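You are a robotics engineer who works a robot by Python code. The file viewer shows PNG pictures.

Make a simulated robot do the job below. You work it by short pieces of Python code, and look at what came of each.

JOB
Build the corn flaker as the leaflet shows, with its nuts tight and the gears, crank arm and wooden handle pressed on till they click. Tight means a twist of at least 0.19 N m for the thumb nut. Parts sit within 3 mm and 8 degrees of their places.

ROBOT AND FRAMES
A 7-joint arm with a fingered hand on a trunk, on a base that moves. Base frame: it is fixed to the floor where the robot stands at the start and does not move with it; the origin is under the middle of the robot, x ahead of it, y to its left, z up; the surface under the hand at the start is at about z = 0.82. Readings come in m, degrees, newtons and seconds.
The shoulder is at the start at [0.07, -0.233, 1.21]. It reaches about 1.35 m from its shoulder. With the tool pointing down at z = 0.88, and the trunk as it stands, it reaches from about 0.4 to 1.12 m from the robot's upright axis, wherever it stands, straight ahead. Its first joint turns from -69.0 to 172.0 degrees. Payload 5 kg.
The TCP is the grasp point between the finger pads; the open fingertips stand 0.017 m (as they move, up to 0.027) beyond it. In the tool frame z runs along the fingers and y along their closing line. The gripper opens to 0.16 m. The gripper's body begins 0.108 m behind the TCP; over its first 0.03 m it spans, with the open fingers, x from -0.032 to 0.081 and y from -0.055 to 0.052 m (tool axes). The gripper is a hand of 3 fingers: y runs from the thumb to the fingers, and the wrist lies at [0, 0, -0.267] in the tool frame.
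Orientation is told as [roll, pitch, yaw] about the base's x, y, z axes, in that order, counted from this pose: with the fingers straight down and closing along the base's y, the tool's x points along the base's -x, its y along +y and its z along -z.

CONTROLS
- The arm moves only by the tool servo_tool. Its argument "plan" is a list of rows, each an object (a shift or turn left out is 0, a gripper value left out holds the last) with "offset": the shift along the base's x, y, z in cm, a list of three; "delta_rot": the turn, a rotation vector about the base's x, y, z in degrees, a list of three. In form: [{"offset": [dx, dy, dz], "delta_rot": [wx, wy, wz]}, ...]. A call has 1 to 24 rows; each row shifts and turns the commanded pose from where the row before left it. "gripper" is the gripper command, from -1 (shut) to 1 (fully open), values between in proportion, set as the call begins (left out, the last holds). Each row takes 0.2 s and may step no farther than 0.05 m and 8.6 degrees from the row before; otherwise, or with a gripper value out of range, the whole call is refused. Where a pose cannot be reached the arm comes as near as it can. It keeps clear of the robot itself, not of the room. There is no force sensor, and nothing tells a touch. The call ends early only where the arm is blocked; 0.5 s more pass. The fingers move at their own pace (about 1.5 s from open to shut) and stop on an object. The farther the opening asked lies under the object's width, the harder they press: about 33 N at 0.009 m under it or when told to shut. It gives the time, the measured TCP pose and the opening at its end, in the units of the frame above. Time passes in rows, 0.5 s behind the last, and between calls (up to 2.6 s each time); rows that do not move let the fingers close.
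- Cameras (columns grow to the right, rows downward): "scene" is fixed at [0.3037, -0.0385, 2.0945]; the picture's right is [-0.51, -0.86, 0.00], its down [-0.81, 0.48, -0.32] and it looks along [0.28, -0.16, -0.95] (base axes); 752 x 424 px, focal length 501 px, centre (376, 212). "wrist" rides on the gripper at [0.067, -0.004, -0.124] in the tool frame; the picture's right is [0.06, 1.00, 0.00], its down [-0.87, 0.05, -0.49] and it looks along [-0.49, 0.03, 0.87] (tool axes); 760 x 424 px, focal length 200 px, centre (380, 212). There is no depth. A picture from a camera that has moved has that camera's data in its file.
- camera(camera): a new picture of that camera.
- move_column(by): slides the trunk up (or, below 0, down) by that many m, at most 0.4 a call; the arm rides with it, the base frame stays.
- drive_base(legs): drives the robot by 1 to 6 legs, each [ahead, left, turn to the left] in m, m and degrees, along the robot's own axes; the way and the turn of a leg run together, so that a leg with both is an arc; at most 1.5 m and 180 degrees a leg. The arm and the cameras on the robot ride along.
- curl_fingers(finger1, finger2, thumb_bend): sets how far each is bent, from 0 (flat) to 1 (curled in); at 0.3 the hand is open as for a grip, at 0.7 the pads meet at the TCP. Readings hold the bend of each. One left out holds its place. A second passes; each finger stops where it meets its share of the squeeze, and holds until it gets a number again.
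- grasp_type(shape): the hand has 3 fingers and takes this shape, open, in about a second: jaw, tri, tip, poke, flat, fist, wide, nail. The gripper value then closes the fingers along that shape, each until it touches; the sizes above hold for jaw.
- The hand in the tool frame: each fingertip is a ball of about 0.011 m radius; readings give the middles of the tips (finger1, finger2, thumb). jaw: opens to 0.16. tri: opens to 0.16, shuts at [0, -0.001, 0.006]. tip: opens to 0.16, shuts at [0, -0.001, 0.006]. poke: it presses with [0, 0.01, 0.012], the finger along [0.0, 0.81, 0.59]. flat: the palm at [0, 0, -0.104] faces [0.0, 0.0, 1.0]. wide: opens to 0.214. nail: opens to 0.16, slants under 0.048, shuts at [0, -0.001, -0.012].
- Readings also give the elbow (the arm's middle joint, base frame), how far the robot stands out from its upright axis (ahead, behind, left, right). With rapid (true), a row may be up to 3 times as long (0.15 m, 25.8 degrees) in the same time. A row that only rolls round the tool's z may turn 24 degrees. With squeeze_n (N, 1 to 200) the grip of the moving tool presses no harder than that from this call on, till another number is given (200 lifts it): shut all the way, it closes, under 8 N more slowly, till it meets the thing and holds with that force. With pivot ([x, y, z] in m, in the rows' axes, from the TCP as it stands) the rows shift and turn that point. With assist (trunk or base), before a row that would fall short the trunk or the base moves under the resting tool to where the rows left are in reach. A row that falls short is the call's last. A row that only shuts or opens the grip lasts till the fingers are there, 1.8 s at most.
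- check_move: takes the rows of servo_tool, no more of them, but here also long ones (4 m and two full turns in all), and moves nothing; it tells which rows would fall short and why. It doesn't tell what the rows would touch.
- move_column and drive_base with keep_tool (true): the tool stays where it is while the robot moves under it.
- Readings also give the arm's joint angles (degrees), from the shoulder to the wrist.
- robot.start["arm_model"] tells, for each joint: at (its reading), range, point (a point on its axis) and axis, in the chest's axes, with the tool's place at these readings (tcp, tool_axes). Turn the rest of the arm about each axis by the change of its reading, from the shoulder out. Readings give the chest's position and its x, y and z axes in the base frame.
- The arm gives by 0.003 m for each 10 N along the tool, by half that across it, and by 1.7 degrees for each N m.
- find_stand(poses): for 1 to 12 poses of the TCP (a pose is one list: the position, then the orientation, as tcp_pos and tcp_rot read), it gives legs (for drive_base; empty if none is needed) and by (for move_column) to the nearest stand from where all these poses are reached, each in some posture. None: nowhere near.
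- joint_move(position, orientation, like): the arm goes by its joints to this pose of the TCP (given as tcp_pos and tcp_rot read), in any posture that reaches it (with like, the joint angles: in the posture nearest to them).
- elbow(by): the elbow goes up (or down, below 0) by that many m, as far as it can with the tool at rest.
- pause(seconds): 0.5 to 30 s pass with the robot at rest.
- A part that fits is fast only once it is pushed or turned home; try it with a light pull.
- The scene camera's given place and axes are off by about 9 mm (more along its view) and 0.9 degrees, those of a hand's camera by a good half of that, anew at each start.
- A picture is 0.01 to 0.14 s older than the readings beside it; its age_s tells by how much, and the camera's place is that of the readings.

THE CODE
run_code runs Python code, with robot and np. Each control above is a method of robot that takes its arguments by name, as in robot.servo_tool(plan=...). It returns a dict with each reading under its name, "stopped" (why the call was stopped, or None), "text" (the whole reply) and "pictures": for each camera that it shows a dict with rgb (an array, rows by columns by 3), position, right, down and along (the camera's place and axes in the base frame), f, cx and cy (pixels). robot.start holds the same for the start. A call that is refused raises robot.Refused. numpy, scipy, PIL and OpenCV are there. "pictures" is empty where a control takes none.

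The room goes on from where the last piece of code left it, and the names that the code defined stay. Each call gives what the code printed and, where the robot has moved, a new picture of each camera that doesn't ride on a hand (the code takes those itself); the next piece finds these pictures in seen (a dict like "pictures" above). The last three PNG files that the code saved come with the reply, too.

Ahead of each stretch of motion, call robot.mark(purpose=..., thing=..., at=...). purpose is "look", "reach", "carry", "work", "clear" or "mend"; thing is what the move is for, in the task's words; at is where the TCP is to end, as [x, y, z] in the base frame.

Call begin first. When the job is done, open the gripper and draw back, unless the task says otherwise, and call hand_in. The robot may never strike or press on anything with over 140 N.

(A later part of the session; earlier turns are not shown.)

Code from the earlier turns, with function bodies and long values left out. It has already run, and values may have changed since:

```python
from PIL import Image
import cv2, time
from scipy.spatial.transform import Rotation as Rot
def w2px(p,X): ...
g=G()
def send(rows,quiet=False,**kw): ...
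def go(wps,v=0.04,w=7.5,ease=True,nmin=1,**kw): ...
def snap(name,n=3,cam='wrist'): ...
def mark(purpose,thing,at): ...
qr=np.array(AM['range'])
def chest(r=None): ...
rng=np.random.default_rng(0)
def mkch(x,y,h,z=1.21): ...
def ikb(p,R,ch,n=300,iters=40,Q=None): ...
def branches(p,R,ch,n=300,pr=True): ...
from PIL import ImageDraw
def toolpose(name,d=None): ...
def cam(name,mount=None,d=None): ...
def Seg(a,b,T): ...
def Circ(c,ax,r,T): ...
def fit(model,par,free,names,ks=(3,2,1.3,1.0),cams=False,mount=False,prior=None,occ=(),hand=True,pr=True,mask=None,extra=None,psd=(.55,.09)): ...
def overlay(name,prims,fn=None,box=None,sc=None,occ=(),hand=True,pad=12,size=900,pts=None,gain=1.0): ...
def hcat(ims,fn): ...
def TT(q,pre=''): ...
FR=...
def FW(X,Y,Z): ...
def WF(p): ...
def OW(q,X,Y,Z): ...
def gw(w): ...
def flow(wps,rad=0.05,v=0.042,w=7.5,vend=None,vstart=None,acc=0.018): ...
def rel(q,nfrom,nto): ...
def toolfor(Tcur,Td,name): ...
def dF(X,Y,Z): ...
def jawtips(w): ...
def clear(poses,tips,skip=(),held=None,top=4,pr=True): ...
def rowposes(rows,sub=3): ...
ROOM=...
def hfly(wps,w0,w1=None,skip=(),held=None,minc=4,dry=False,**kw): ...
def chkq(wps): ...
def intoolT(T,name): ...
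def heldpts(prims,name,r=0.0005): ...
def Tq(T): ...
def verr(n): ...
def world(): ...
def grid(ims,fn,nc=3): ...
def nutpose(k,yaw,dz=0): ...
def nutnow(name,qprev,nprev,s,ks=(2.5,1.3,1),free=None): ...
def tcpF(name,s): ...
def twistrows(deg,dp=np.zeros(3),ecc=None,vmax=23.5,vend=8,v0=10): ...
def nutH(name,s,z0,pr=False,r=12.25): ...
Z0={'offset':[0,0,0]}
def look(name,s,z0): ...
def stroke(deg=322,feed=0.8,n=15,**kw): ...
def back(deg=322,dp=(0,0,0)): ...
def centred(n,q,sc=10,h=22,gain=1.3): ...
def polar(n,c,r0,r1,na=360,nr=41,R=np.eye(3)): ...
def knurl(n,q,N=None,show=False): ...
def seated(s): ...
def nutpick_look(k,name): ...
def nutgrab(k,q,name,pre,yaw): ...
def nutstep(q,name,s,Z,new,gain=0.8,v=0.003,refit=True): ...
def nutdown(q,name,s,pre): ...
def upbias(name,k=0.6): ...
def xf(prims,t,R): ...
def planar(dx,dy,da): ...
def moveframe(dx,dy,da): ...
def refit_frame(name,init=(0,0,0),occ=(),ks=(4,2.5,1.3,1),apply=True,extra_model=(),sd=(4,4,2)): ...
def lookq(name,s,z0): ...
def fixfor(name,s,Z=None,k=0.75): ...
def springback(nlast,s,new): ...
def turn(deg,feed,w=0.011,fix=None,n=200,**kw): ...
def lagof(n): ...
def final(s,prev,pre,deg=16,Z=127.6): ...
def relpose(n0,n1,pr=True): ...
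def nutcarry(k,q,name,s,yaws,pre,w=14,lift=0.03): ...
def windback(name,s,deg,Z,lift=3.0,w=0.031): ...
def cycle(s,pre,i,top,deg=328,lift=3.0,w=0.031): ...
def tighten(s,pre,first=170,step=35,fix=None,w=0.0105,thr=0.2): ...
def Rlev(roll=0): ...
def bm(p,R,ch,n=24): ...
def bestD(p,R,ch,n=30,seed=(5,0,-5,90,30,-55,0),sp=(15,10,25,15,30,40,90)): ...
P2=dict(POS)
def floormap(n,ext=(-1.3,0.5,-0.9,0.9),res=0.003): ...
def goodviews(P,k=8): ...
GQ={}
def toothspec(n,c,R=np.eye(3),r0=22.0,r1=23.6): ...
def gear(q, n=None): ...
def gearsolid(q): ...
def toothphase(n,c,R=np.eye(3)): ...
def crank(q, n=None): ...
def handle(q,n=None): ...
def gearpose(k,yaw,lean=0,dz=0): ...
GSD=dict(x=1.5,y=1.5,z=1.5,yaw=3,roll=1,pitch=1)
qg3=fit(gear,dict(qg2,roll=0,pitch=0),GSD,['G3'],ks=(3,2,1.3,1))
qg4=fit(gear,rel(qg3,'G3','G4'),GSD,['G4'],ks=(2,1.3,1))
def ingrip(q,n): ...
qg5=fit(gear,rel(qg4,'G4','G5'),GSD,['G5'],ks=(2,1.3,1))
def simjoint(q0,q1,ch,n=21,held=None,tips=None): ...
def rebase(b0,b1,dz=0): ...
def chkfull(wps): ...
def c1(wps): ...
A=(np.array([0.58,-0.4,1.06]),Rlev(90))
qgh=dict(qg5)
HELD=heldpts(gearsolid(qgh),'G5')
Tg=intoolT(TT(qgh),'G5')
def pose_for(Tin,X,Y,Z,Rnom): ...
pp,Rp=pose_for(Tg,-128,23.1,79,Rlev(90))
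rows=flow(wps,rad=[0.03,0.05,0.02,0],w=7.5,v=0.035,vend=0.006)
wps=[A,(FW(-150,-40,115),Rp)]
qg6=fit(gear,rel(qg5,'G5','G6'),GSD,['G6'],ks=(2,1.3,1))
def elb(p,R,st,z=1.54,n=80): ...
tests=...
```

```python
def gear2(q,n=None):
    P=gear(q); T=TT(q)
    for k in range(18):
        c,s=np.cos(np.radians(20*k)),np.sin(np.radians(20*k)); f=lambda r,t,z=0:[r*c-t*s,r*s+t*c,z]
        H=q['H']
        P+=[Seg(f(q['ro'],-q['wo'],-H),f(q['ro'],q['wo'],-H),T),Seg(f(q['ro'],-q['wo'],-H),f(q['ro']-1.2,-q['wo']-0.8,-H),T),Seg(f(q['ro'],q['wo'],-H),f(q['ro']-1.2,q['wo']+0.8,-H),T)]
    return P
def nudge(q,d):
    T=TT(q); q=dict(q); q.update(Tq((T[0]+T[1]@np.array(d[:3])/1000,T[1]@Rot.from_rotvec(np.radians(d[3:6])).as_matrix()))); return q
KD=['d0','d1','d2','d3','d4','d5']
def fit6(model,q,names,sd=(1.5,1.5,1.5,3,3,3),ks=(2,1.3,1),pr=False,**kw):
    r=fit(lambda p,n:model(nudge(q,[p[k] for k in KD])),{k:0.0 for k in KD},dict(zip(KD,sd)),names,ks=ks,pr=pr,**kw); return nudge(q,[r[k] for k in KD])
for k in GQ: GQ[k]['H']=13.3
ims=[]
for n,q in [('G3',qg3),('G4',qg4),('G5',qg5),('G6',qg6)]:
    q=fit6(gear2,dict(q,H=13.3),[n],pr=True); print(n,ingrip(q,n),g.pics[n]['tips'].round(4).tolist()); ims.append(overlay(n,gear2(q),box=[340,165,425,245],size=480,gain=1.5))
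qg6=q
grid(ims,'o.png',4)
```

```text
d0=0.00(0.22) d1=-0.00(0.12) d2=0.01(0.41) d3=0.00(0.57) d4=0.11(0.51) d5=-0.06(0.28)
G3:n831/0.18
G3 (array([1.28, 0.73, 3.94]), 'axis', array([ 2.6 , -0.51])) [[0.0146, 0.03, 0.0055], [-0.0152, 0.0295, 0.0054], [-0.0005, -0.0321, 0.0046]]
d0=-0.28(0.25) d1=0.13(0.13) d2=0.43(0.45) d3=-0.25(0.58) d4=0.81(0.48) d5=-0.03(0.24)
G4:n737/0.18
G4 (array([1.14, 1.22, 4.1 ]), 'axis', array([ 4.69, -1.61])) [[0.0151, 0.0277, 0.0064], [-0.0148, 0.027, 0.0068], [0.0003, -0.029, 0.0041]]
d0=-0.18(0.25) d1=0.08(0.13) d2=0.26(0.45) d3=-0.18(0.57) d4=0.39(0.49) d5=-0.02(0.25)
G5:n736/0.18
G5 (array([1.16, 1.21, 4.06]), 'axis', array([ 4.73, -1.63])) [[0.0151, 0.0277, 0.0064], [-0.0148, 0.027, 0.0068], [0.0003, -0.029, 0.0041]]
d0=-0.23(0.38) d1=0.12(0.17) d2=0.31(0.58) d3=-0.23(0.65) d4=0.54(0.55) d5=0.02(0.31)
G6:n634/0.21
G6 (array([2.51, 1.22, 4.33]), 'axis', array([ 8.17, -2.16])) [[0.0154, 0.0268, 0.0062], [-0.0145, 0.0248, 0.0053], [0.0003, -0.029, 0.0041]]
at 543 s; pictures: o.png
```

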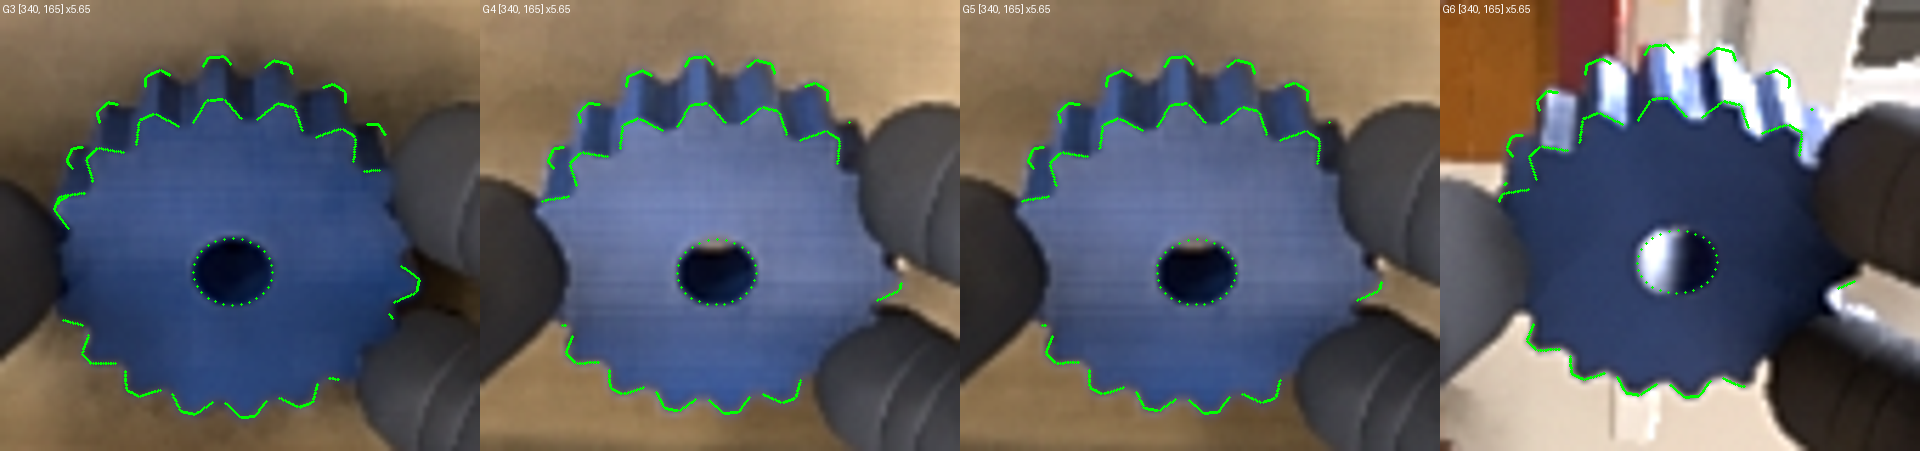

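```python
r=send([{'offset':[float(x) for x in dF(3,8,-10)*100]}]*2,squeeze_n=12); print(r['fingertips'])
snap('G7'); qg7=fit6(gear2,rel(qg6,'G6','G7'),['G7']); print(ingrip(qg7,'G7'))
b0=list(g.last['robot x, y, heading']); t0=np.array(g.last['tcp_pos'])
h=np.radians(b0[2]); D=np.array([-0.175,0.112])-b0[:2]
r=robot.drive_base(legs=[[float(D@[np.cos(h),np.sin(h)]),float(D@[-np.sin(h),np.cos(h)]),0.0]],keep_tool=True); g.last=r; print(r['text'])
print((np.array(r['tcp_pos'])-t0)*1000,(np.array(r['tcp_pos'])-g.p)*1000)
snap('G8'); qg8=fit6(gear2,rel(qg7,'G7','G8'),['G8']); print(ingrip(qg8,'G8'))
```

```text
t 544.1 stop None tcp [0.6407, -0.1075, 0.9388] [91.1, 0.5, -128.3] w 0.036 | err mm [-4.6  5.   2. ] deg [ 0.47 -0.13  0.25] | q [15.6, -5.2, -55.5, 69.6, 81.4, -7.5, 9.1]
[[0.0154, 0.0268, 0.0062], [-0.0148, 0.0259, 0.005], [0.0, -0.0294, 0.0051]]
(array([2.65, 0.81, 4.32]), 'axis', array([ 8.02, -1.68]))
clock: 546.5
tcp_pos: [0.6404, -0.1084, 0.9388]
tcp_rot: [91.0, 0.5, -128.3]
grip_width: 0.0363
shape: jaw
bend: [0.62, 0.63, 0.61]
fingertips: [[0.0154, 0.0268, 0.0062], [-0.0148, 0.0259, 0.005], [0.0, -0.0294, 0.0051]]
joint angles: [15.9, 1.1, -53.1, 73.8, 77.7, -10.4, 10.3]
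elbow: [0.0295, -0.1413, 1.006]
trunk travel left (down, up): [-0.932, 0.008]
robot x, y, heading: [-0.1718, 0.1118, -10.8]
stands out: [0.871, 0.28, 0.28, 0.322]
chest position: [-0.169, 0.1102, 1.5405]
chest axes: [[0.9818, -0.1898, -0.0033], [0.1898, 0.9818, 0.002], [0.0029, -0.0026, 1.0]]
[-0.3 -0.9  0. ] [-4.92023421  4.07714086  2.00531689]
(array([2.64, 0.82, 4.3 ]), 'axis', array([ 7.99, -1.56]))
at 547 s; pictures: scene
```

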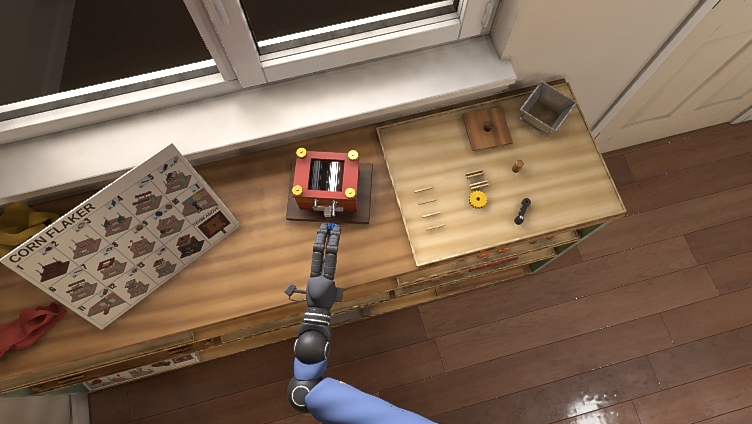

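```python
g.p=g.p+np.array([-0.0045,0.004,0.0015])
def locF(name,occ=(),psd=(2.0,0.2),pr=True,model=None):
    g.dp.pop(name,None)
    fit(lambda q,n:model or world(),{'d':0},{'d':1},[name],ks=(5,3,2,1.3,1),cams=True,occ=occ,psd=psd,pr=pr)
for n,q in (('G6',qg6),('G7',qg7),('G8',qg8)):
    g.dp.pop(n,None); locF(n,gearsolid(q))
overlay('G8',world(),'o.png',box=[230,0,420,240],size=1200,gain=1.5)
```

```text
d=0.00(1.00)
G6:n1326/0.43
   G6 [ 0.13  0.48 -0.01 -0.58 -0.36 -0.4 ]
d=0.00(1.00)
G7:n869/0.47
   G7 [ 0.94 -0.3   1.24 -0.15 -0.16 -0.29]
d=0.00(1.00)
G8:n887/0.43
   G8 [ 0.8  -0.4   1.1  -0.08 -0.1  -0.2 ]
at 547 s; pictures: o.png
```

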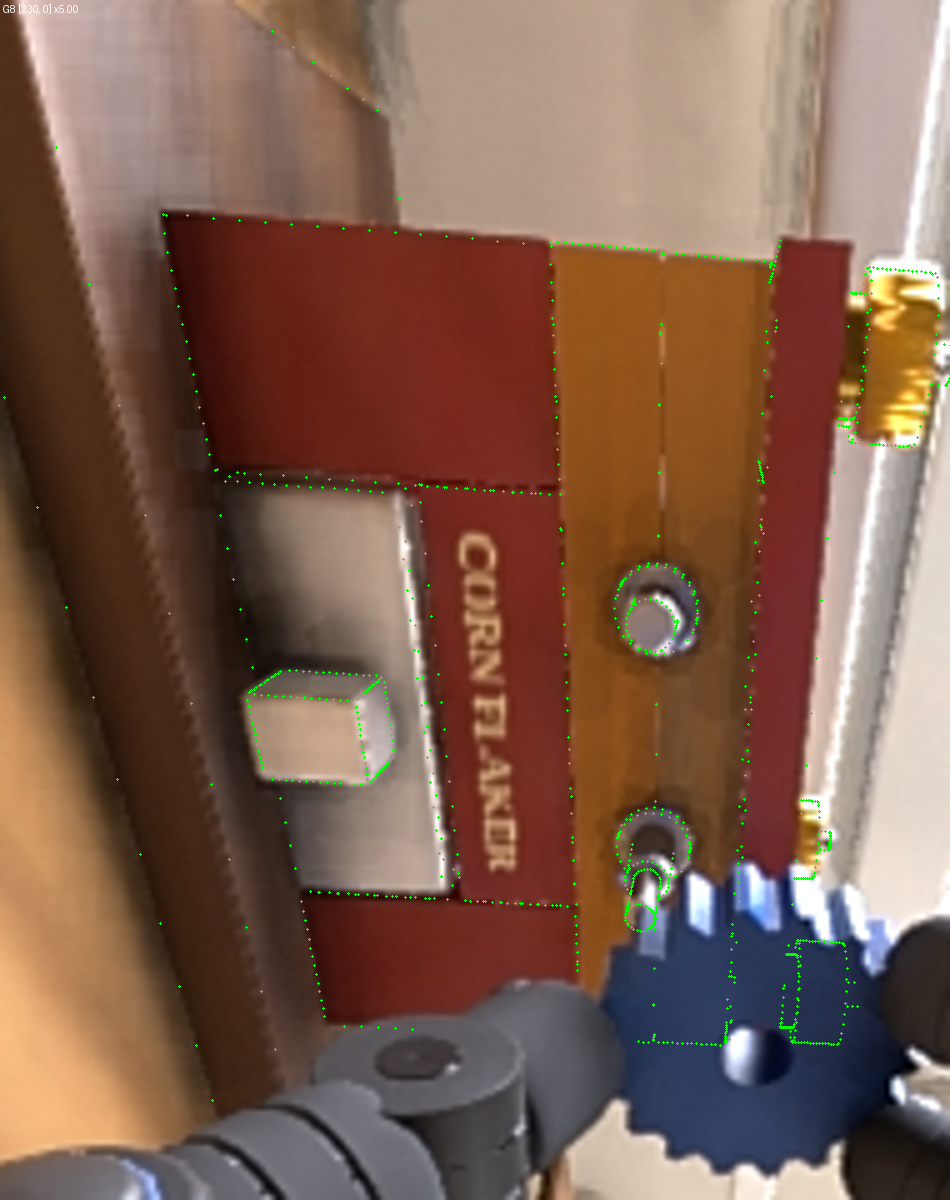

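```python
def shaftend(k,names,pr=True):
    """refit the roller's front end (frame X,Y,Z shift)"""
    P0=ROOM[k][2:]
    m=lambda q,n: xf(P0,dF(q['X'],q['Y'],q['Z']),np.eye(3))
    occ=[P for P in world() if not any(P is Q for Q in ROOM[k])]
    return fit(m,dict(X=0,Y=0,Z=0),dict(X=1,Y=.5,Z=.5),names,ks=(1.5,1.2,1),occ=occ,pr=pr)
for k in ('RB','RS'):
    print(k,[(WF(P['c']).round(2).tolist(),round(P['r']*1000,2),round(P['l']*2000,1)) for P in ROOM[k][2:]]); shaftend(k,['G6','Mu','Mt3']+(['G8'] if k=='RB' else []))
qg8=rel(qg8,'G8','G8'); g.dp8=g.dp['G8'].copy()
qg8=fit6(gear2,qg8,['G8'],sd=(3,3,3,3,3,3),ks=(4,2.5,1.3,1)); print(ingrip(qg8,'G8'))
def axisF(q):
    T=TT(q); c=WF(T[0]); a=-(TT(FR)[1].T@T[1][:,2]); return c,a
def rep(q,Y0,Z0,H,name=''):
    c,a=axisF(q); bk=c+a*H
    print(name,'front X %.1f back X %.1f | back face off (Y %.2f, Z %.2f) front off (Y %.2f, Z %.2f) tilt (Y %.1f, Z %.1f)'%(c[0],bk[0],bk[1]-Y0,bk[2]-Z0,c[1]-Y0,c[2]-Z0,np.degrees(a[1]),np.degrees(a[2]))); return bk,a
def target(q,name,Xback,Y0,Z0,H,comp=1.0,gain=1.0):
    """commanded tool pose that brings the part's back-face centre to (Xback,Y0,Z0), removing comp of its tilt"""
    T=TT(q); a=-T[1][:,2]; t=dF(1000,0,0); ax=np.cross(a,t); dR=Rot.from_rotvec(ax/max(1e-9,np.linalg.norm(ax))*np.arcsin(np.linalg.norm(ax))*comp).as_matrix()
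    bk=T[0]+a*H/1000; f=WF(bk); des=FW(Xback,f[1]+(Y0-f[1])*gain,f[2]+(Z0-f[2])*gain)
    return toolfor((bk,T[1]),(des,dR@T[1]),name)
YB,ZB=23.1,79.0
rep(qg8,YB,ZB,13.3)
pa_,Ra_=target(qg8,'G8',-110,YB,ZB,13.3,0.8); pb_,Rb_=target(qg8,'G8',-84,YB,ZB,13.3,0.8)
HELD=heldpts(gearsolid(qg8),'G8')
hfly([(pa_,Ra_),(pb_,Rb_)],0.037,held=HELD,rad=0.012,v=0.012,vstart=0.005,vend=0.004,acc=0.003,dry=True)
print(c1([(pa_,Ra_),(pb_,Rb_),(pb_+dF(25,0,0),Rb_),(pb_+dF(-40,0,0),Rb_)]))
```

```text
RB [([-57.68, 23.1, 78.96], 4.3, 36.9), ([-60.8, 23.1, 78.96], 7.7, 3.2)]
X=0.06(0.12) Y=-0.09(0.07) Z=-0.47(0.09)
G6:n110/0.45 Mu:n96/0.53 Mt3:n97/0.56 G8:n109/0.24
RS [([-60.91, -23.1, 78.96], 4.3, np.float64(40.4)), ([-62.32, -23.1, 78.96], np.float64(7.7), np.float64(3.2)), ([-89.1, -23.1, 78.96], 2.7, 16.0)]
X=0.51(0.10) Y=0.13(0.11) Z=0.16(0.14)
G6:n170/0.50 Mu:n160/0.53 Mt3:n156/0.53
(array([2.67, 0.82, 4.22]), 'axis', array([ 8.04, -1.53]))
 front X -144.1 back X -130.8 | back face off (Y -43.35, Z 20.65) front off (Y -44.17, Z 20.73) tilt (Y 3.6, Z -0.4)
clear: [(np.float64(13.0), 'table', np.int64(20), [0, -61, -56]), (np.float64(15.8), 'RB', np.int64(26), [6, 24, 18]), (np.float64(16.2), 'RS', np.int64(13), [-19, 2, 21]), (np.float64(16.8), 'drawer', np.int64(26), [0, -30, 5])]
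not moved; rows 9
every row is in reach
at 547 s; pictures: scene
```

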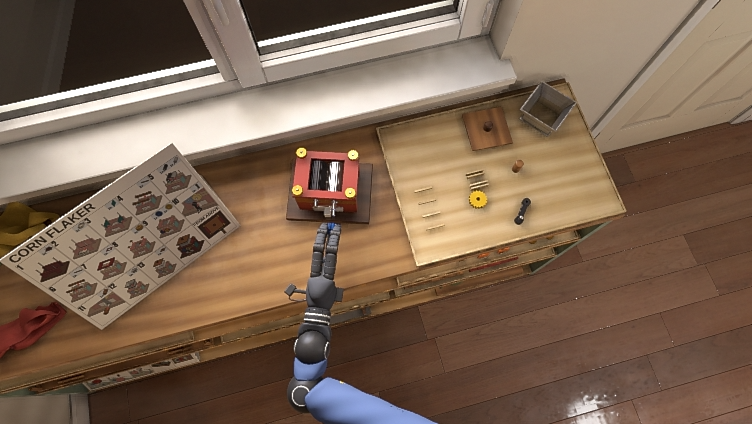

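```python
YB,ZB=23.05,78.7
hfly([(pa_,Ra_),(pb_,Rb_)],0.037,held=HELD,rad=0.012,v=0.012,vstart=0.005,vend=0.004,acc=0.003)
def trackG(q,n0,n1,model=gear2,solid=gearsolid,sd=(1,1,1,2,2,2),psd=(2.0,0.2),wm=None):
    snap(n1); g.dp[n1]=g.dp.get(n0,np.zeros(6)).copy(); q1=rel(q,n0,n1)
    d0=g.dp[n1].copy(); fit(lambda q,n:wm or world(),{'d':0},{'d':1},[n1],ks=(4,2.5,1.3,1),cams=True,occ=solid(q1),psd=psd,pr=False)
    q1=fit6(model,rel(q,n0,n1),[n1],sd=sd); print(n1,'dp',g.dp[n1].round(2),'grip',ingrip(q1,n1),'verr',verr(n1)[0]); return q1
qg9=trackG(qg8,'G8','G9'); rep(qg9,YB,ZB,13.3)
overlay('G9',world()+gear2(qg9),'o.png',box=[250,20,480,290],size=1200,gain=1.5,occ=gearsolid(qg9))
```

```text
clear: [(np.float64(13.0), 'table', np.int64(20), [0, -61, -56]), (np.float64(15.8), 'RB', np.int64(26), [6, 24, 18]), (np.float64(16.2), 'RS', np.int64(13), [-19, 2, 21]), (np.float64(16.8), 'drawer', np.int64(26), [0, -30, 5])]
t 548.6 stop None tcp [0.7088, -0.104, 0.9163] [91.2, 0.5, -131.2] w 0.0363 | err mm [ 0.  -2.   0.2] deg [0.57 0.01 0.2 ] | q [21.0, -6.8, -46.7, 57.5, 74.6, -5.6, 15.9]
G9 dp [ 0.75 -0.64  1.34 -0.5  -0.08 -0.09] grip (array([2.53, 0.94, 4.4 ]), 'axis', array([ 7.8 , -1.42])) verr [ 1.9  -1.19  2.45]
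 front X -90.8 back X -77.5 | back face off (Y -1.92, Z -0.87) front off (Y -2.05, Z -0.91) tilt (Y 0.6, Z 0.2)
at 549 s; pictures: scene, o.png
```

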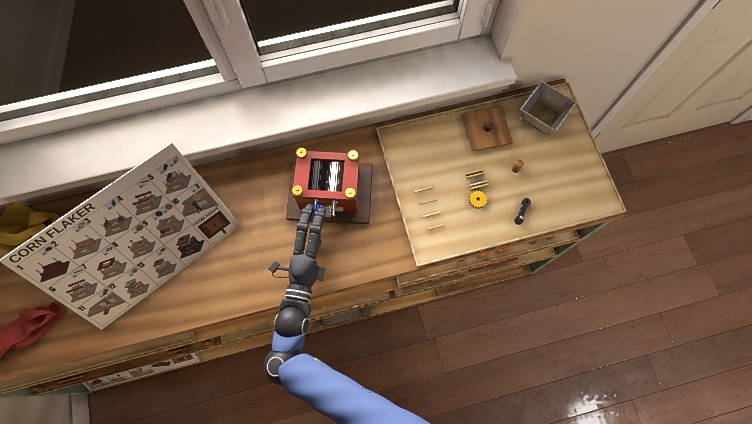

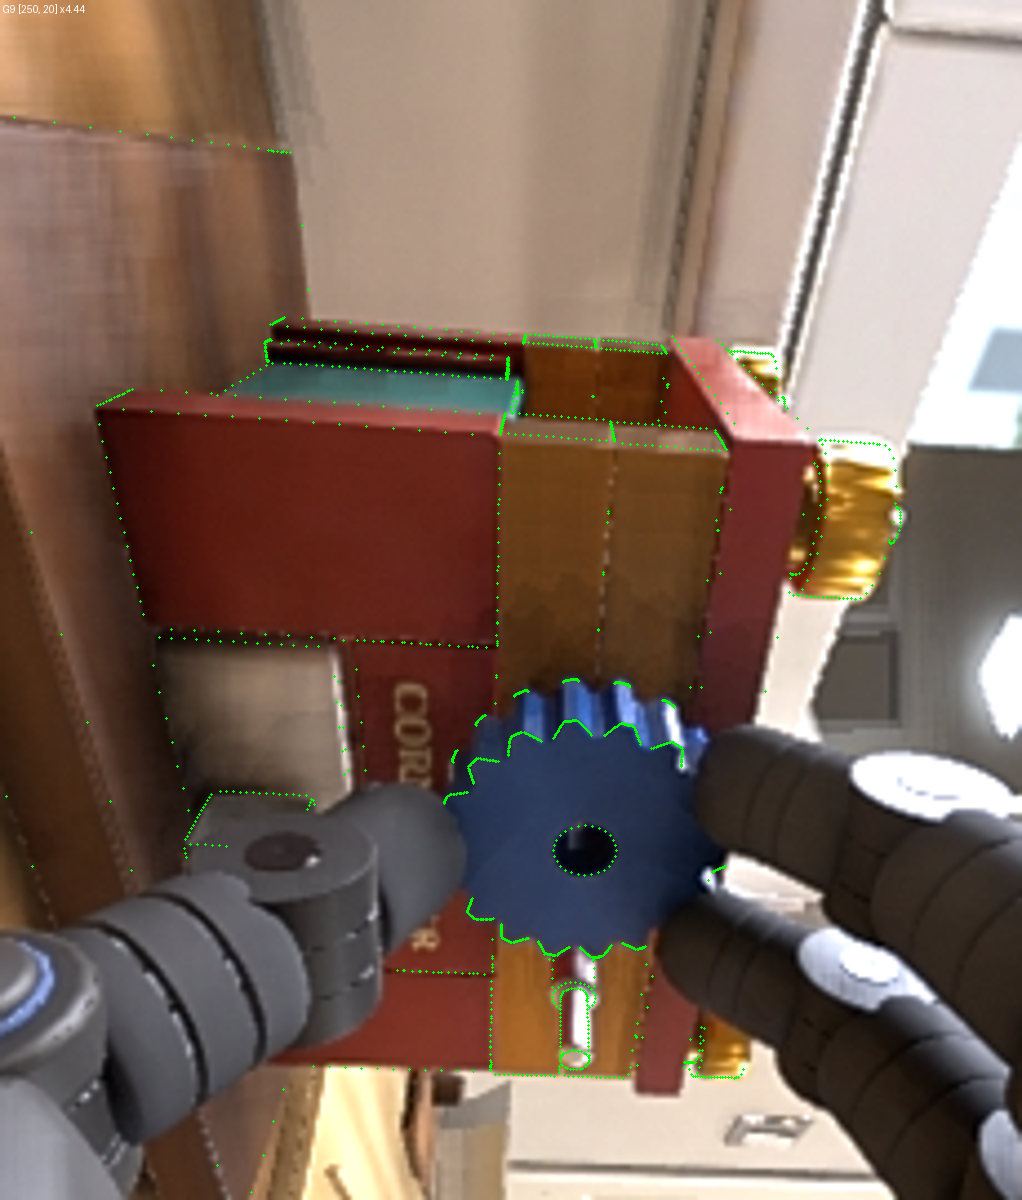

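```python
go([target(qg9,'G9',-78,YB,ZB,13.3,comp=0.3,gain=0.85)],v=0.0015,quiet=True)
qg10=trackG(qg9,'G9','G10'); rep(qg10,YB,ZB,13.3)
```

```text
G10 dp [ 0.67 -0.35  0.17 -0.51 -0.05 -0.13] grip (array([2.48, 0.99, 4.55]), 'axis', array([ 7.89, -1.42])) verr [ 1.39 -1.12  2.37]
 front X -91.7 back X -78.4 | back face off (Y -0.19, Z -0.18) front off (Y -0.36, Z -0.20) tilt (Y 0.7, Z 0.1)
at 549 s; pictures: scene
```

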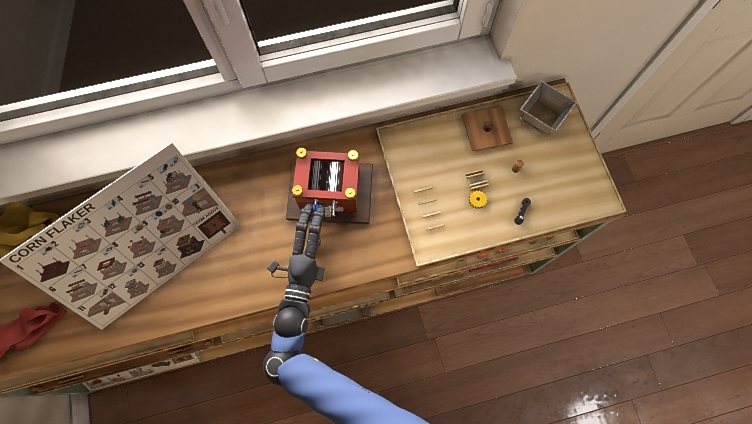

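```python
go([(g.p+dF(7.4,0.15,0.15),None)],v=0.002,quiet=True)
qg11=trackG(qg10,'G10','G11'); rep(qg11,YB,ZB,13.3); print(g.last['fingertips'])
overlay('G11',world()+gear2(qg11),'o.png',box=[320,140,450,280],size=900,gain=1.6,occ=gearsolid(qg11))
```

```text
G11 dp [ 1.68 -0.73  1.8  -0.45  0.12 -0.14] grip (array([2.45, 1.02, 4.48]), 'axis', array([ 7.79, -1.49])) verr [ 2.03 -0.78  2.93]
 front X -83.7 back X -70.4 | back face off (Y 0.24, Z 0.49) front off (Y 0.10, Z 0.52) tilt (Y 0.6, Z -0.1)
[[0.0154, 0.0268, 0.0062], [-0.0148, 0.0259, 0.005], [0.0, -0.0294, 0.0051]]
at 551 s; pictures: scene, o.png
```

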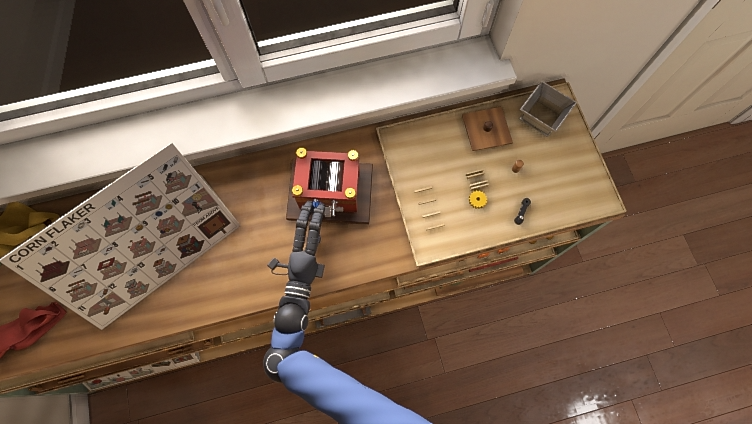

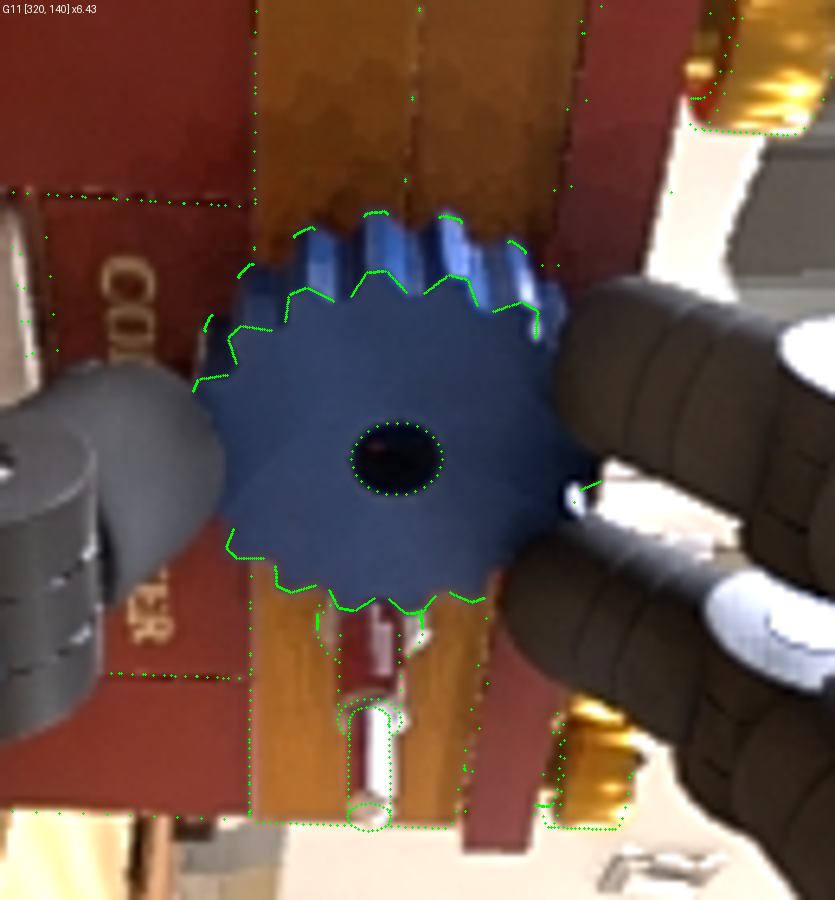

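```python
mark('work','blue gear',g.p+dF(8,0,0))
go([(g.p+dF(6.0,-0.1,-0.3),None)],v=0.002,quiet=True)
qg12=trackG(qg11,'G11','G12'); rep(qg12,YB,ZB,13.3); print(g.last['fingertips'])
print([WF(toolpose('G12')[0]+toolpose('G12')[1]@t_).round(1) for t_ in g.pics['G12']['tips']])
overlay('G12',world()+gear2(qg12),'o.png',box=[320,140,450,280],size=900,gain=1.6,occ=gearsolid(qg12))
```

```text
G12 dp [ 0.31 -0.96  1.46 -0.5   0.06 -0.05] grip (array([2.45, 1.19, 4.2 ]), 'axis', array([ 7.41, -1.44])) verr [ 1.2  -0.51  2.6 ]
 front X -78.8 back X -65.5 | back face off (Y 0.35, Z 0.10) front off (Y 0.30, Z 0.08) tilt (Y 0.2, Z 0.1)
[[0.0151, 0.0275, 0.0057], [-0.0148, 0.0259, 0.005], [0.0001, -0.0296, 0.0041]]
[array([-76.4,  35.7, 105.2]), array([-80.8,   6.1, 103.4]), array([-78.4,  21. ,  48. ])]
at 552 s; pictures: scene, o.png
```

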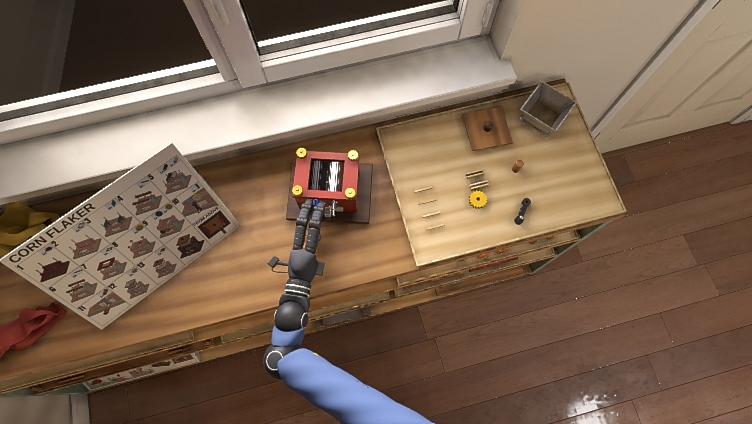

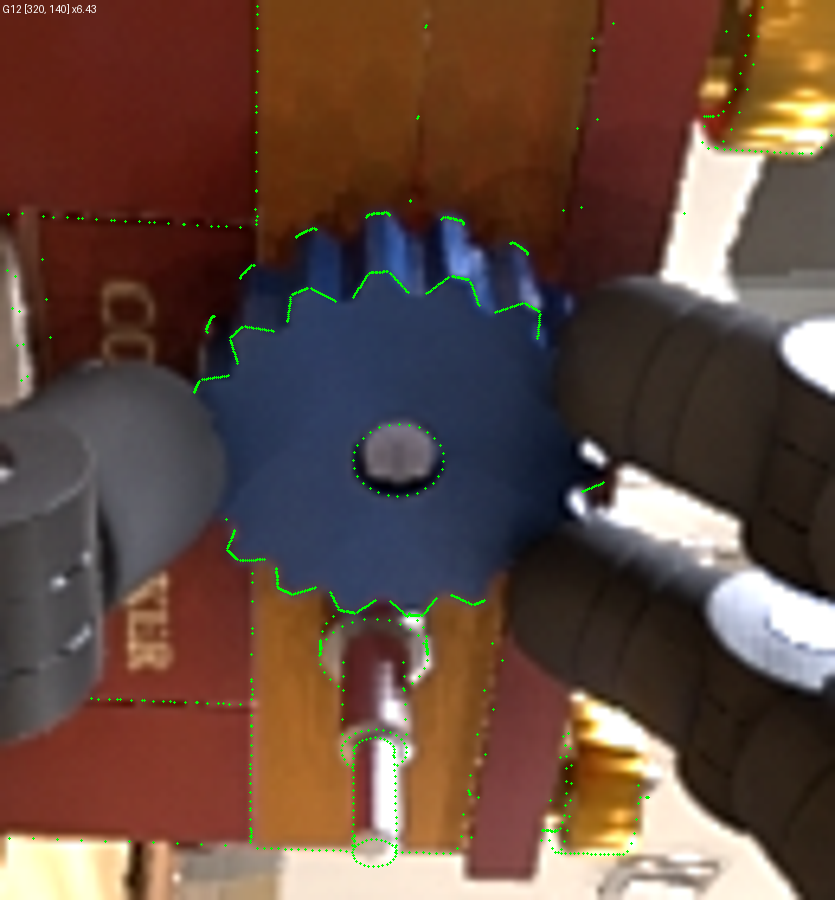

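```python
def shaftdepth(q,n,r=3.9,pr=True,z0=-1.5):
    m=lambda p,nn:[Circ([p['u'],p['v'],p['d']],2,p['r'],TT(q))]
    p=fit(m,dict(u=0,v=0,d=z0,r=r),dict(u=0.05,v=0.05,d=3,r=0.4),[n],ks=(1.6,1.2,1),hand=False,pr=pr); return p
go([(g.p+dF(3.0,-0.2,0),None)],v=0.0015,quiet=True)
qg13=trackG(qg12,'G12','G13'); rep(qg13,YB,ZB,13.3); print(g.last['fingertips'])
print([WF(toolpose('G13')[0]+toolpose('G13')[1]@t_).round(1) for t_ in g.pics['G13']['tips']])
def centredG(n,q,sc=14,h=16,gain=1.8,marks=range(-4,3)):
    C=cam(n); u,v=w2px(C,TT(q)[0])
    M=np.array([[sc,0,-(u-h-0.5)*sc-0.5],[0,sc,-(v-h-0.5)*sc-0.5]])
    im=Image.fromarray(cv2.warpAffine(np.clip(C['rgb']*gain,0,255).astype(np.uint8),M,(2*h*sc,2*h*sc),flags=cv2.INTER_CUBIC)); dr=ImageDraw.Draw(im); dr.text((3,3),n,fill=(255,255,255))
    for k in marks:
        uu,vv=w2px(C,OW(q,0,0,k)); y=(vv-v+h)*sc; x=(uu-u+h)*sc; dr.line([x-(8 if k==0 else 3),y,x+(8 if k==0 else 3),y],fill=(0,255,0) if k==0 else (255,0,255))
    return im
hcat([centredG('G12',qg12),centredG('G13',qg13)],'o.png')
```

```text
G13 dp [ 1.94 -0.68  1.1  -0.47  0.01 -0.09] grip (array([2.5 , 1.27, 4.26]), 'axis', array([ 7.66, -1.44])) verr [ 0.56 -0.8   2.42]
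 front X -76.4 back X -63.1 | back face off (Y -0.01, Z 0.06) front off (Y -0.13, Z -0.00) tilt (Y 0.5, Z 0.3)
[[0.0151, 0.0275, 0.0057], [-0.0148, 0.0259, 0.005], [0.0001, -0.0296, 0.0041]]
[array([-74.2,  35.3, 105. ]), array([-78.6,   5.7, 103.3]), array([-75.9,  20.5,  47.8])]
at 553 s; pictures: scene, o.png
```

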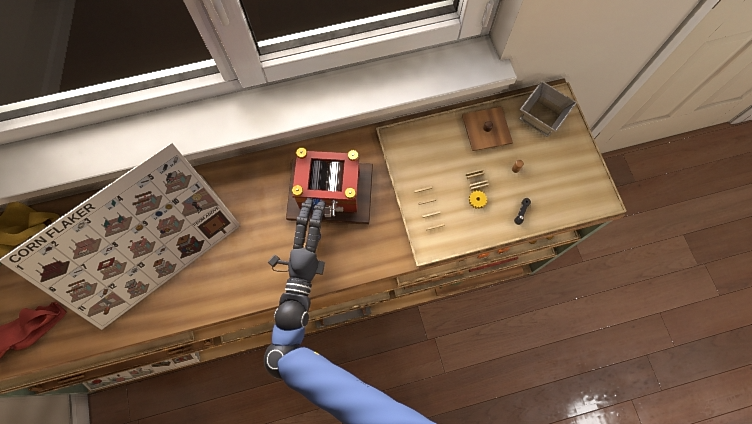

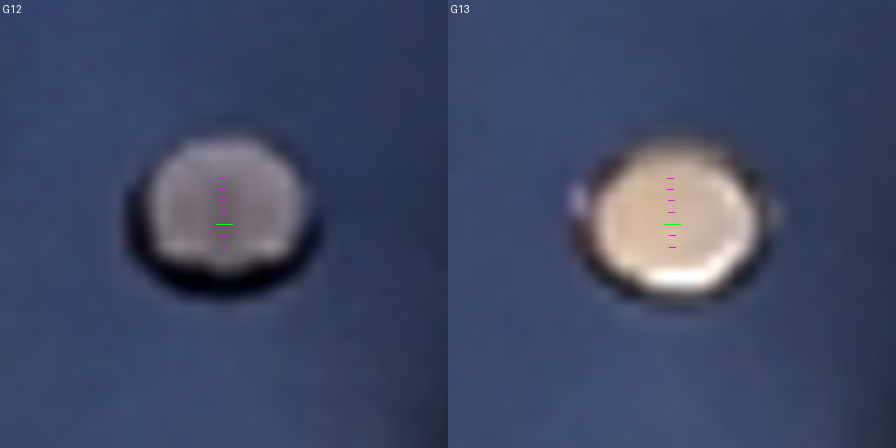

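```python
go([(g.p+dF(5.0,0,0),None)],v=0.0015,quiet=True,squeeze_n=24)
qg14=trackG(qg13,'G13','G14'); rep(qg14,YB,ZB,13.3); print(g.last['fingertips'])
print([WF(toolpose('G14')[0]+toolpose('G14')[1]@t_).round(1) for t_ in g.pics['G14']['tips']])
hcat([centredG('G13',qg13),centredG('G14',qg14),overlay('G14',world()+gear2(qg14),box=[320,140,450,280],size=700,gain=1.6,occ=gearsolid(qg14))],'o.png')
```

```text
G14 dp [ 0.43 -1.31  0.71 -0.44  0.07  0.09] grip (array([2.53, 2.24, 3.58]), 'axis', array([ 7.98, -0.79])) verr [-3.49 -1.09  1.5 ]
 front X -76.1 back X -62.8 | back face off (Y -0.08, Z 0.15) front off (Y -0.30, Z -0.00) tilt (Y 1.0, Z 0.7)
[[0.0146, 0.0259, 0.0054], [-0.0148, 0.0213, 0.0041], [-0.0002, -0.0245, 0.0026]]
[array([-73.5,  34.6, 102.4]), array([-78.2,   5.5,  97.7]), array([-76.8,  20.1,  51.9])]
at 554 s; pictures: scene, o.png
```

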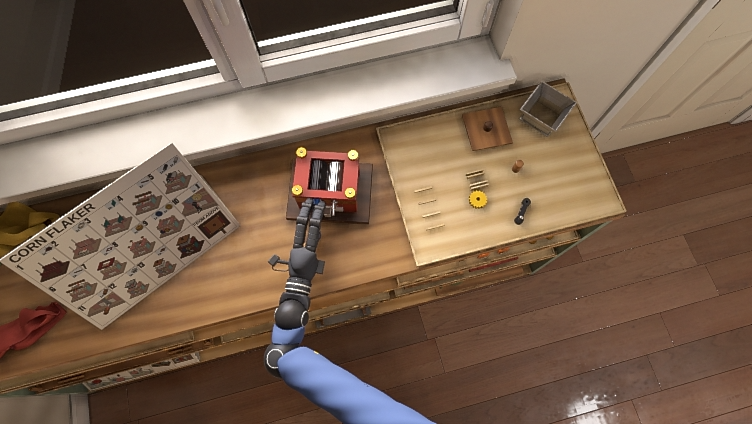

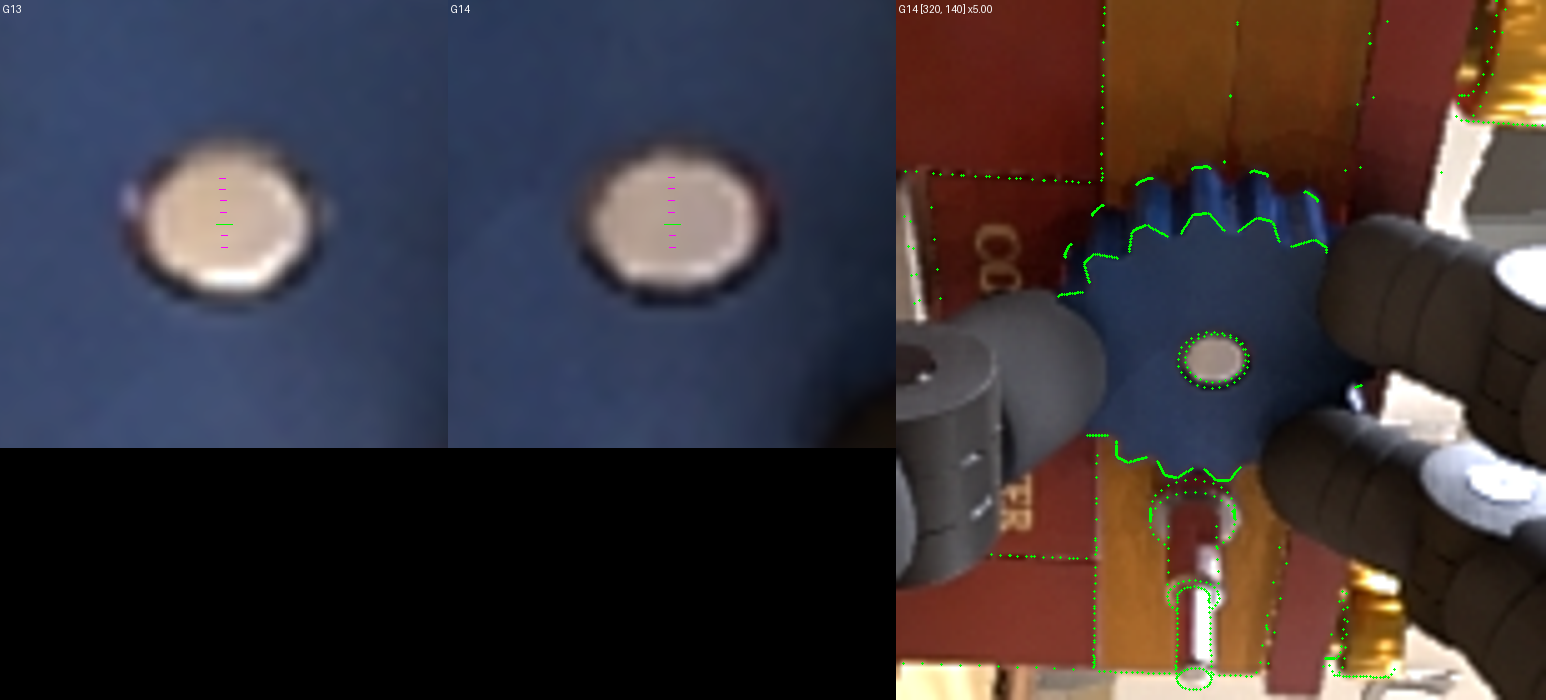

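```python
go([(g.p+dF(-10,0,0),None)],v=0.002,quiet=True,squeeze_n=18)
qg15=trackG(qg14,'G14','G15',sd=(1,1,3,2,2,2)); rep(qg15,YB,ZB,13.3); print(g.last['fingertips'])
print([WF(toolpose('G15')[0]+toolpose('G15')[1]@t_).round(1) for t_ in g.pics['G15']['tips']])
hcat([centredG('G14',qg14),centredG('G15',qg15),overlay('G15',world()+gear2(qg15),box=[320,140,450,280],size=700,gain=1.6,occ=gearsolid(qg15))],'o.png')
```

```text
G15 dp [ 0.52 -1.22  0.75 -0.31  0.13  0.11] grip (array([3.11, 1.65, 5.33]), 'axis', array([8.52, 0.47])) verr [ 1.7  -1.8   2.16]
 front X -79.1 back X -65.8 | back face off (Y -0.32, Z 0.47) front off (Y -0.66, Z 0.10) tilt (Y 1.5, Z 1.6)
[[0.015, 0.0266, 0.0071], [-0.0148, 0.0213, 0.0041], [-0.0002, -0.0245, 0.0026]]
[array([-76.4,  33.9, 103.8]), array([-82.9,   4.7,  98.4]), array([-81.7,  19.5,  52.6])]
at 556 s; pictures: scene, o.png
```

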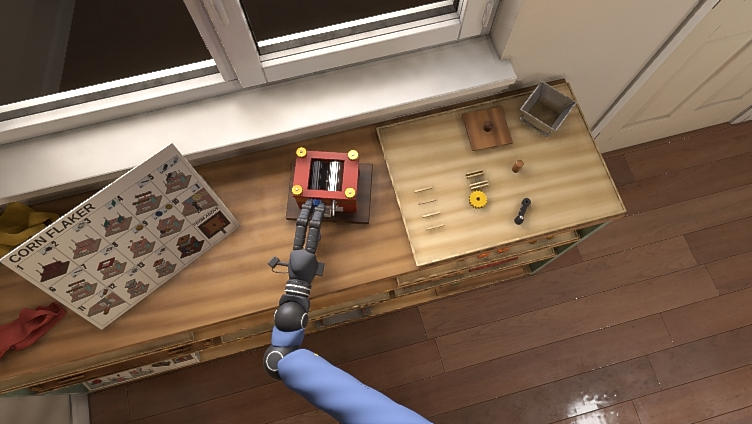

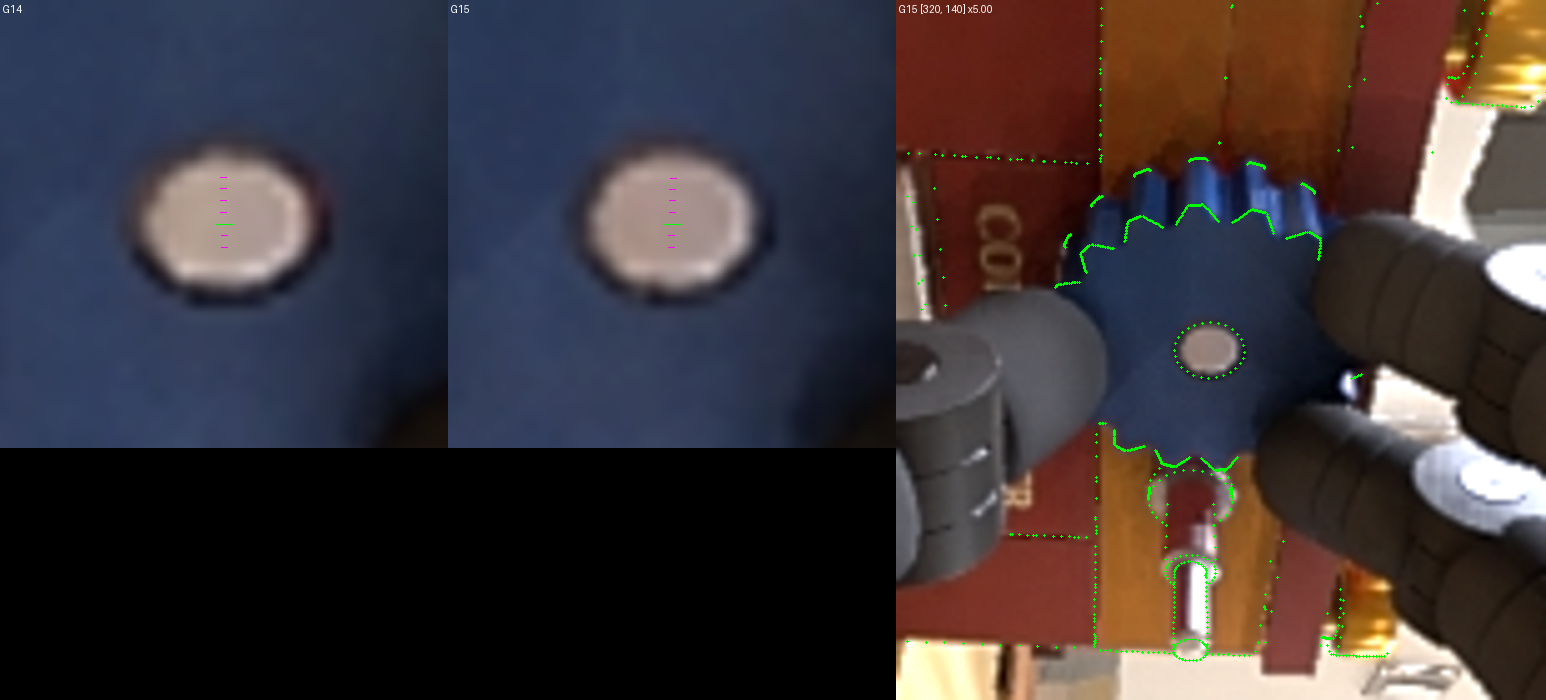

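```python
go([(g.p+dF(-2.8,0.3,0),None)],v=0.0015,quiet=True)
qg16=trackG(qg15,'G15','G16',sd=(1,1,3,2,2,2)); rep(qg16,YB,ZB,13.3); print(g.last['fingertips'])
print([WF(toolpose('G16')[0]+toolpose('G16')[1]@t_).round(1) for t_ in g.pics['G16']['tips']])
hcat([centredG('G15',qg15),centredG('G16',qg16),overlay('G16',world()+gear2(qg16),box=[320,140,450,280],size=700,gain=1.6,occ=gearsolid(qg16))],'o.png')
```

```text
G16 dp [-0.64 -0.85  1.47 -0.5   0.06  0.12] grip (array([3.1 , 1.29, 5.89]), 'axis', array([8., 1.])) verr [ 3.69 -1.37  2.31]
 front X -79.4 back X -66.1 | back face off (Y 0.20, Z 0.44) front off (Y -0.01, Z -0.09) tilt (Y 0.9, Z 2.3)
[[0.0156, 0.0248, 0.0062], [-0.0152, 0.0201, 0.0052], [-0.0002, -0.0245, 0.0026]]
[array([-78. ,  35.4, 102.1]), array([-82.7,   5. ,  97.4]), array([-82.5,  20.1,  52.7])]
at 556 s; pictures: scene, o.png
```

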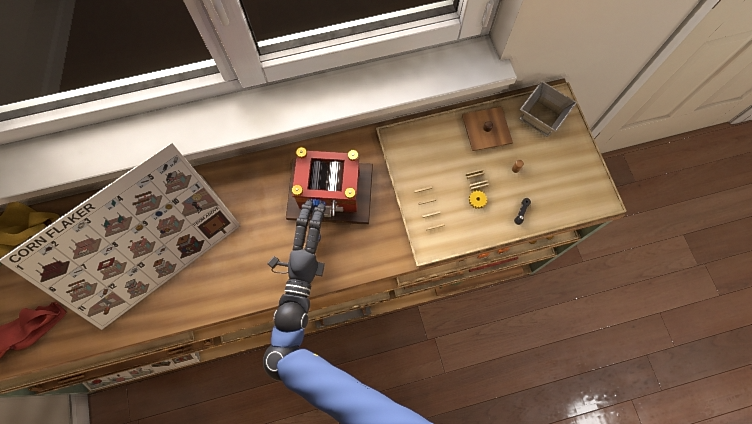

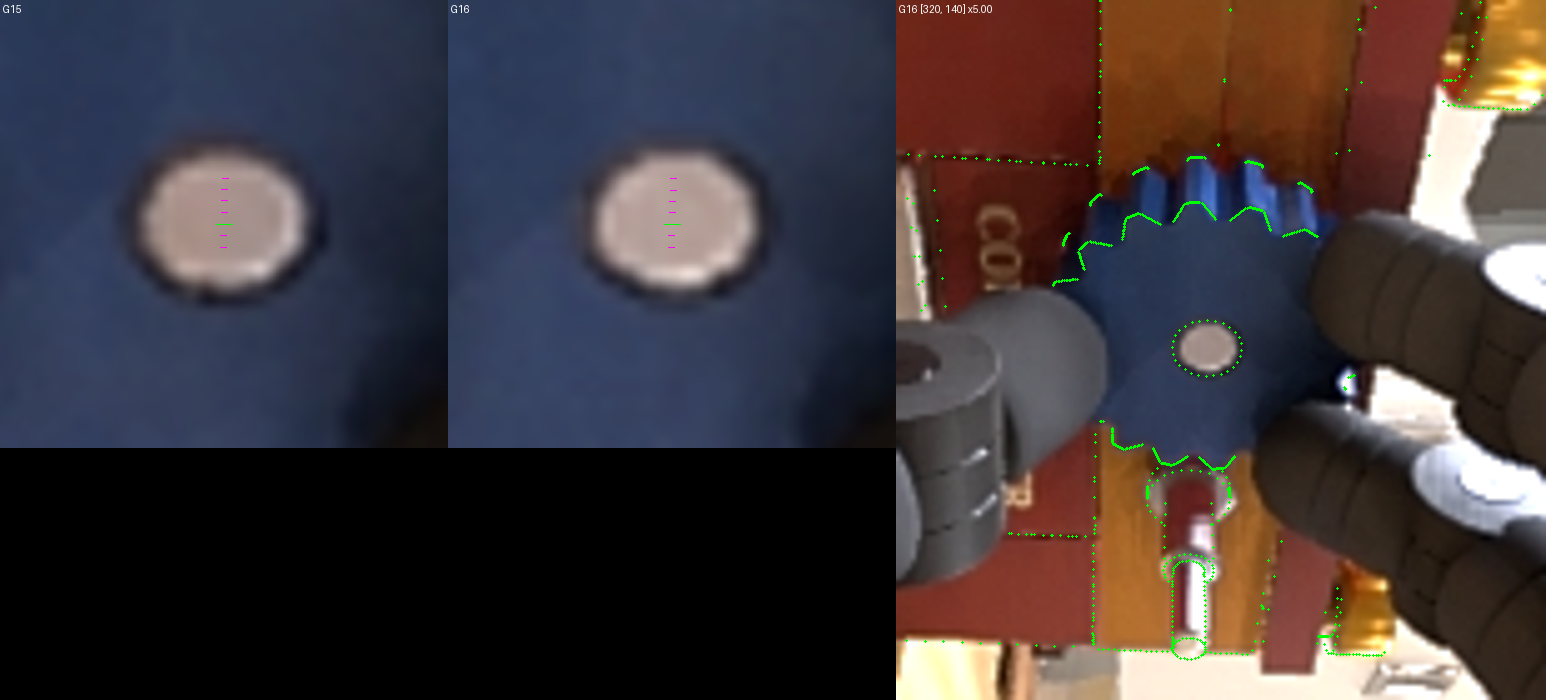

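```python
go([(g.p+dF(6.0,0,0),None)],v=0.002,quiet=True)
mark('clear','blue gear',g.p+dF(-50,0,0))
send([Z0],gripper=gw(0.058),quiet=True)
qg17=trackG(qg16,'G16','G17',sd=(3,3,3,2,2,3)); rep(qg17,YB,ZB,13.3); print(g.last['fingertips'])
def phaseF(q):
    x=TT(FR)[1].T@TT(q)[1][:,0]; return np.degrees(np.arctan2(x[2],x[1]))%20
print('tooth angle from +Y toward +Z',phaseF(qg17),phaseF(qg16),phaseF(qg13))
hcat([centredG('G17',qg17),overlay('G17',world()+gear2(qg17),box=[310,130,460,280],size=800,gain=1.6,occ=gearsolid(qg17))],'o.png')
```

```text
G17 dp [-0.03 -0.86  1.29 -0.31  0.13  0.15] grip (array([2.17, 0.98, 6.84]), 'axis', array([ 7.6 , -0.71])) verr [ 0.39 -1.05  2.75]
 front X -75.8 back X -62.5 | back face off (Y -0.60, Z 0.27) front off (Y -0.73, Z 0.09) tilt (Y 0.6, Z 0.8)
[[0.0152, 0.0403, 0.0068], [-0.0149, 0.0383, 0.0053], [0.0, -0.0417, 0.0048]]
tooth angle from +Y toward +Z 11.330242838624656 11.275855908512511 11.217534664071394
at 559 s; pictures: scene, o.png
```

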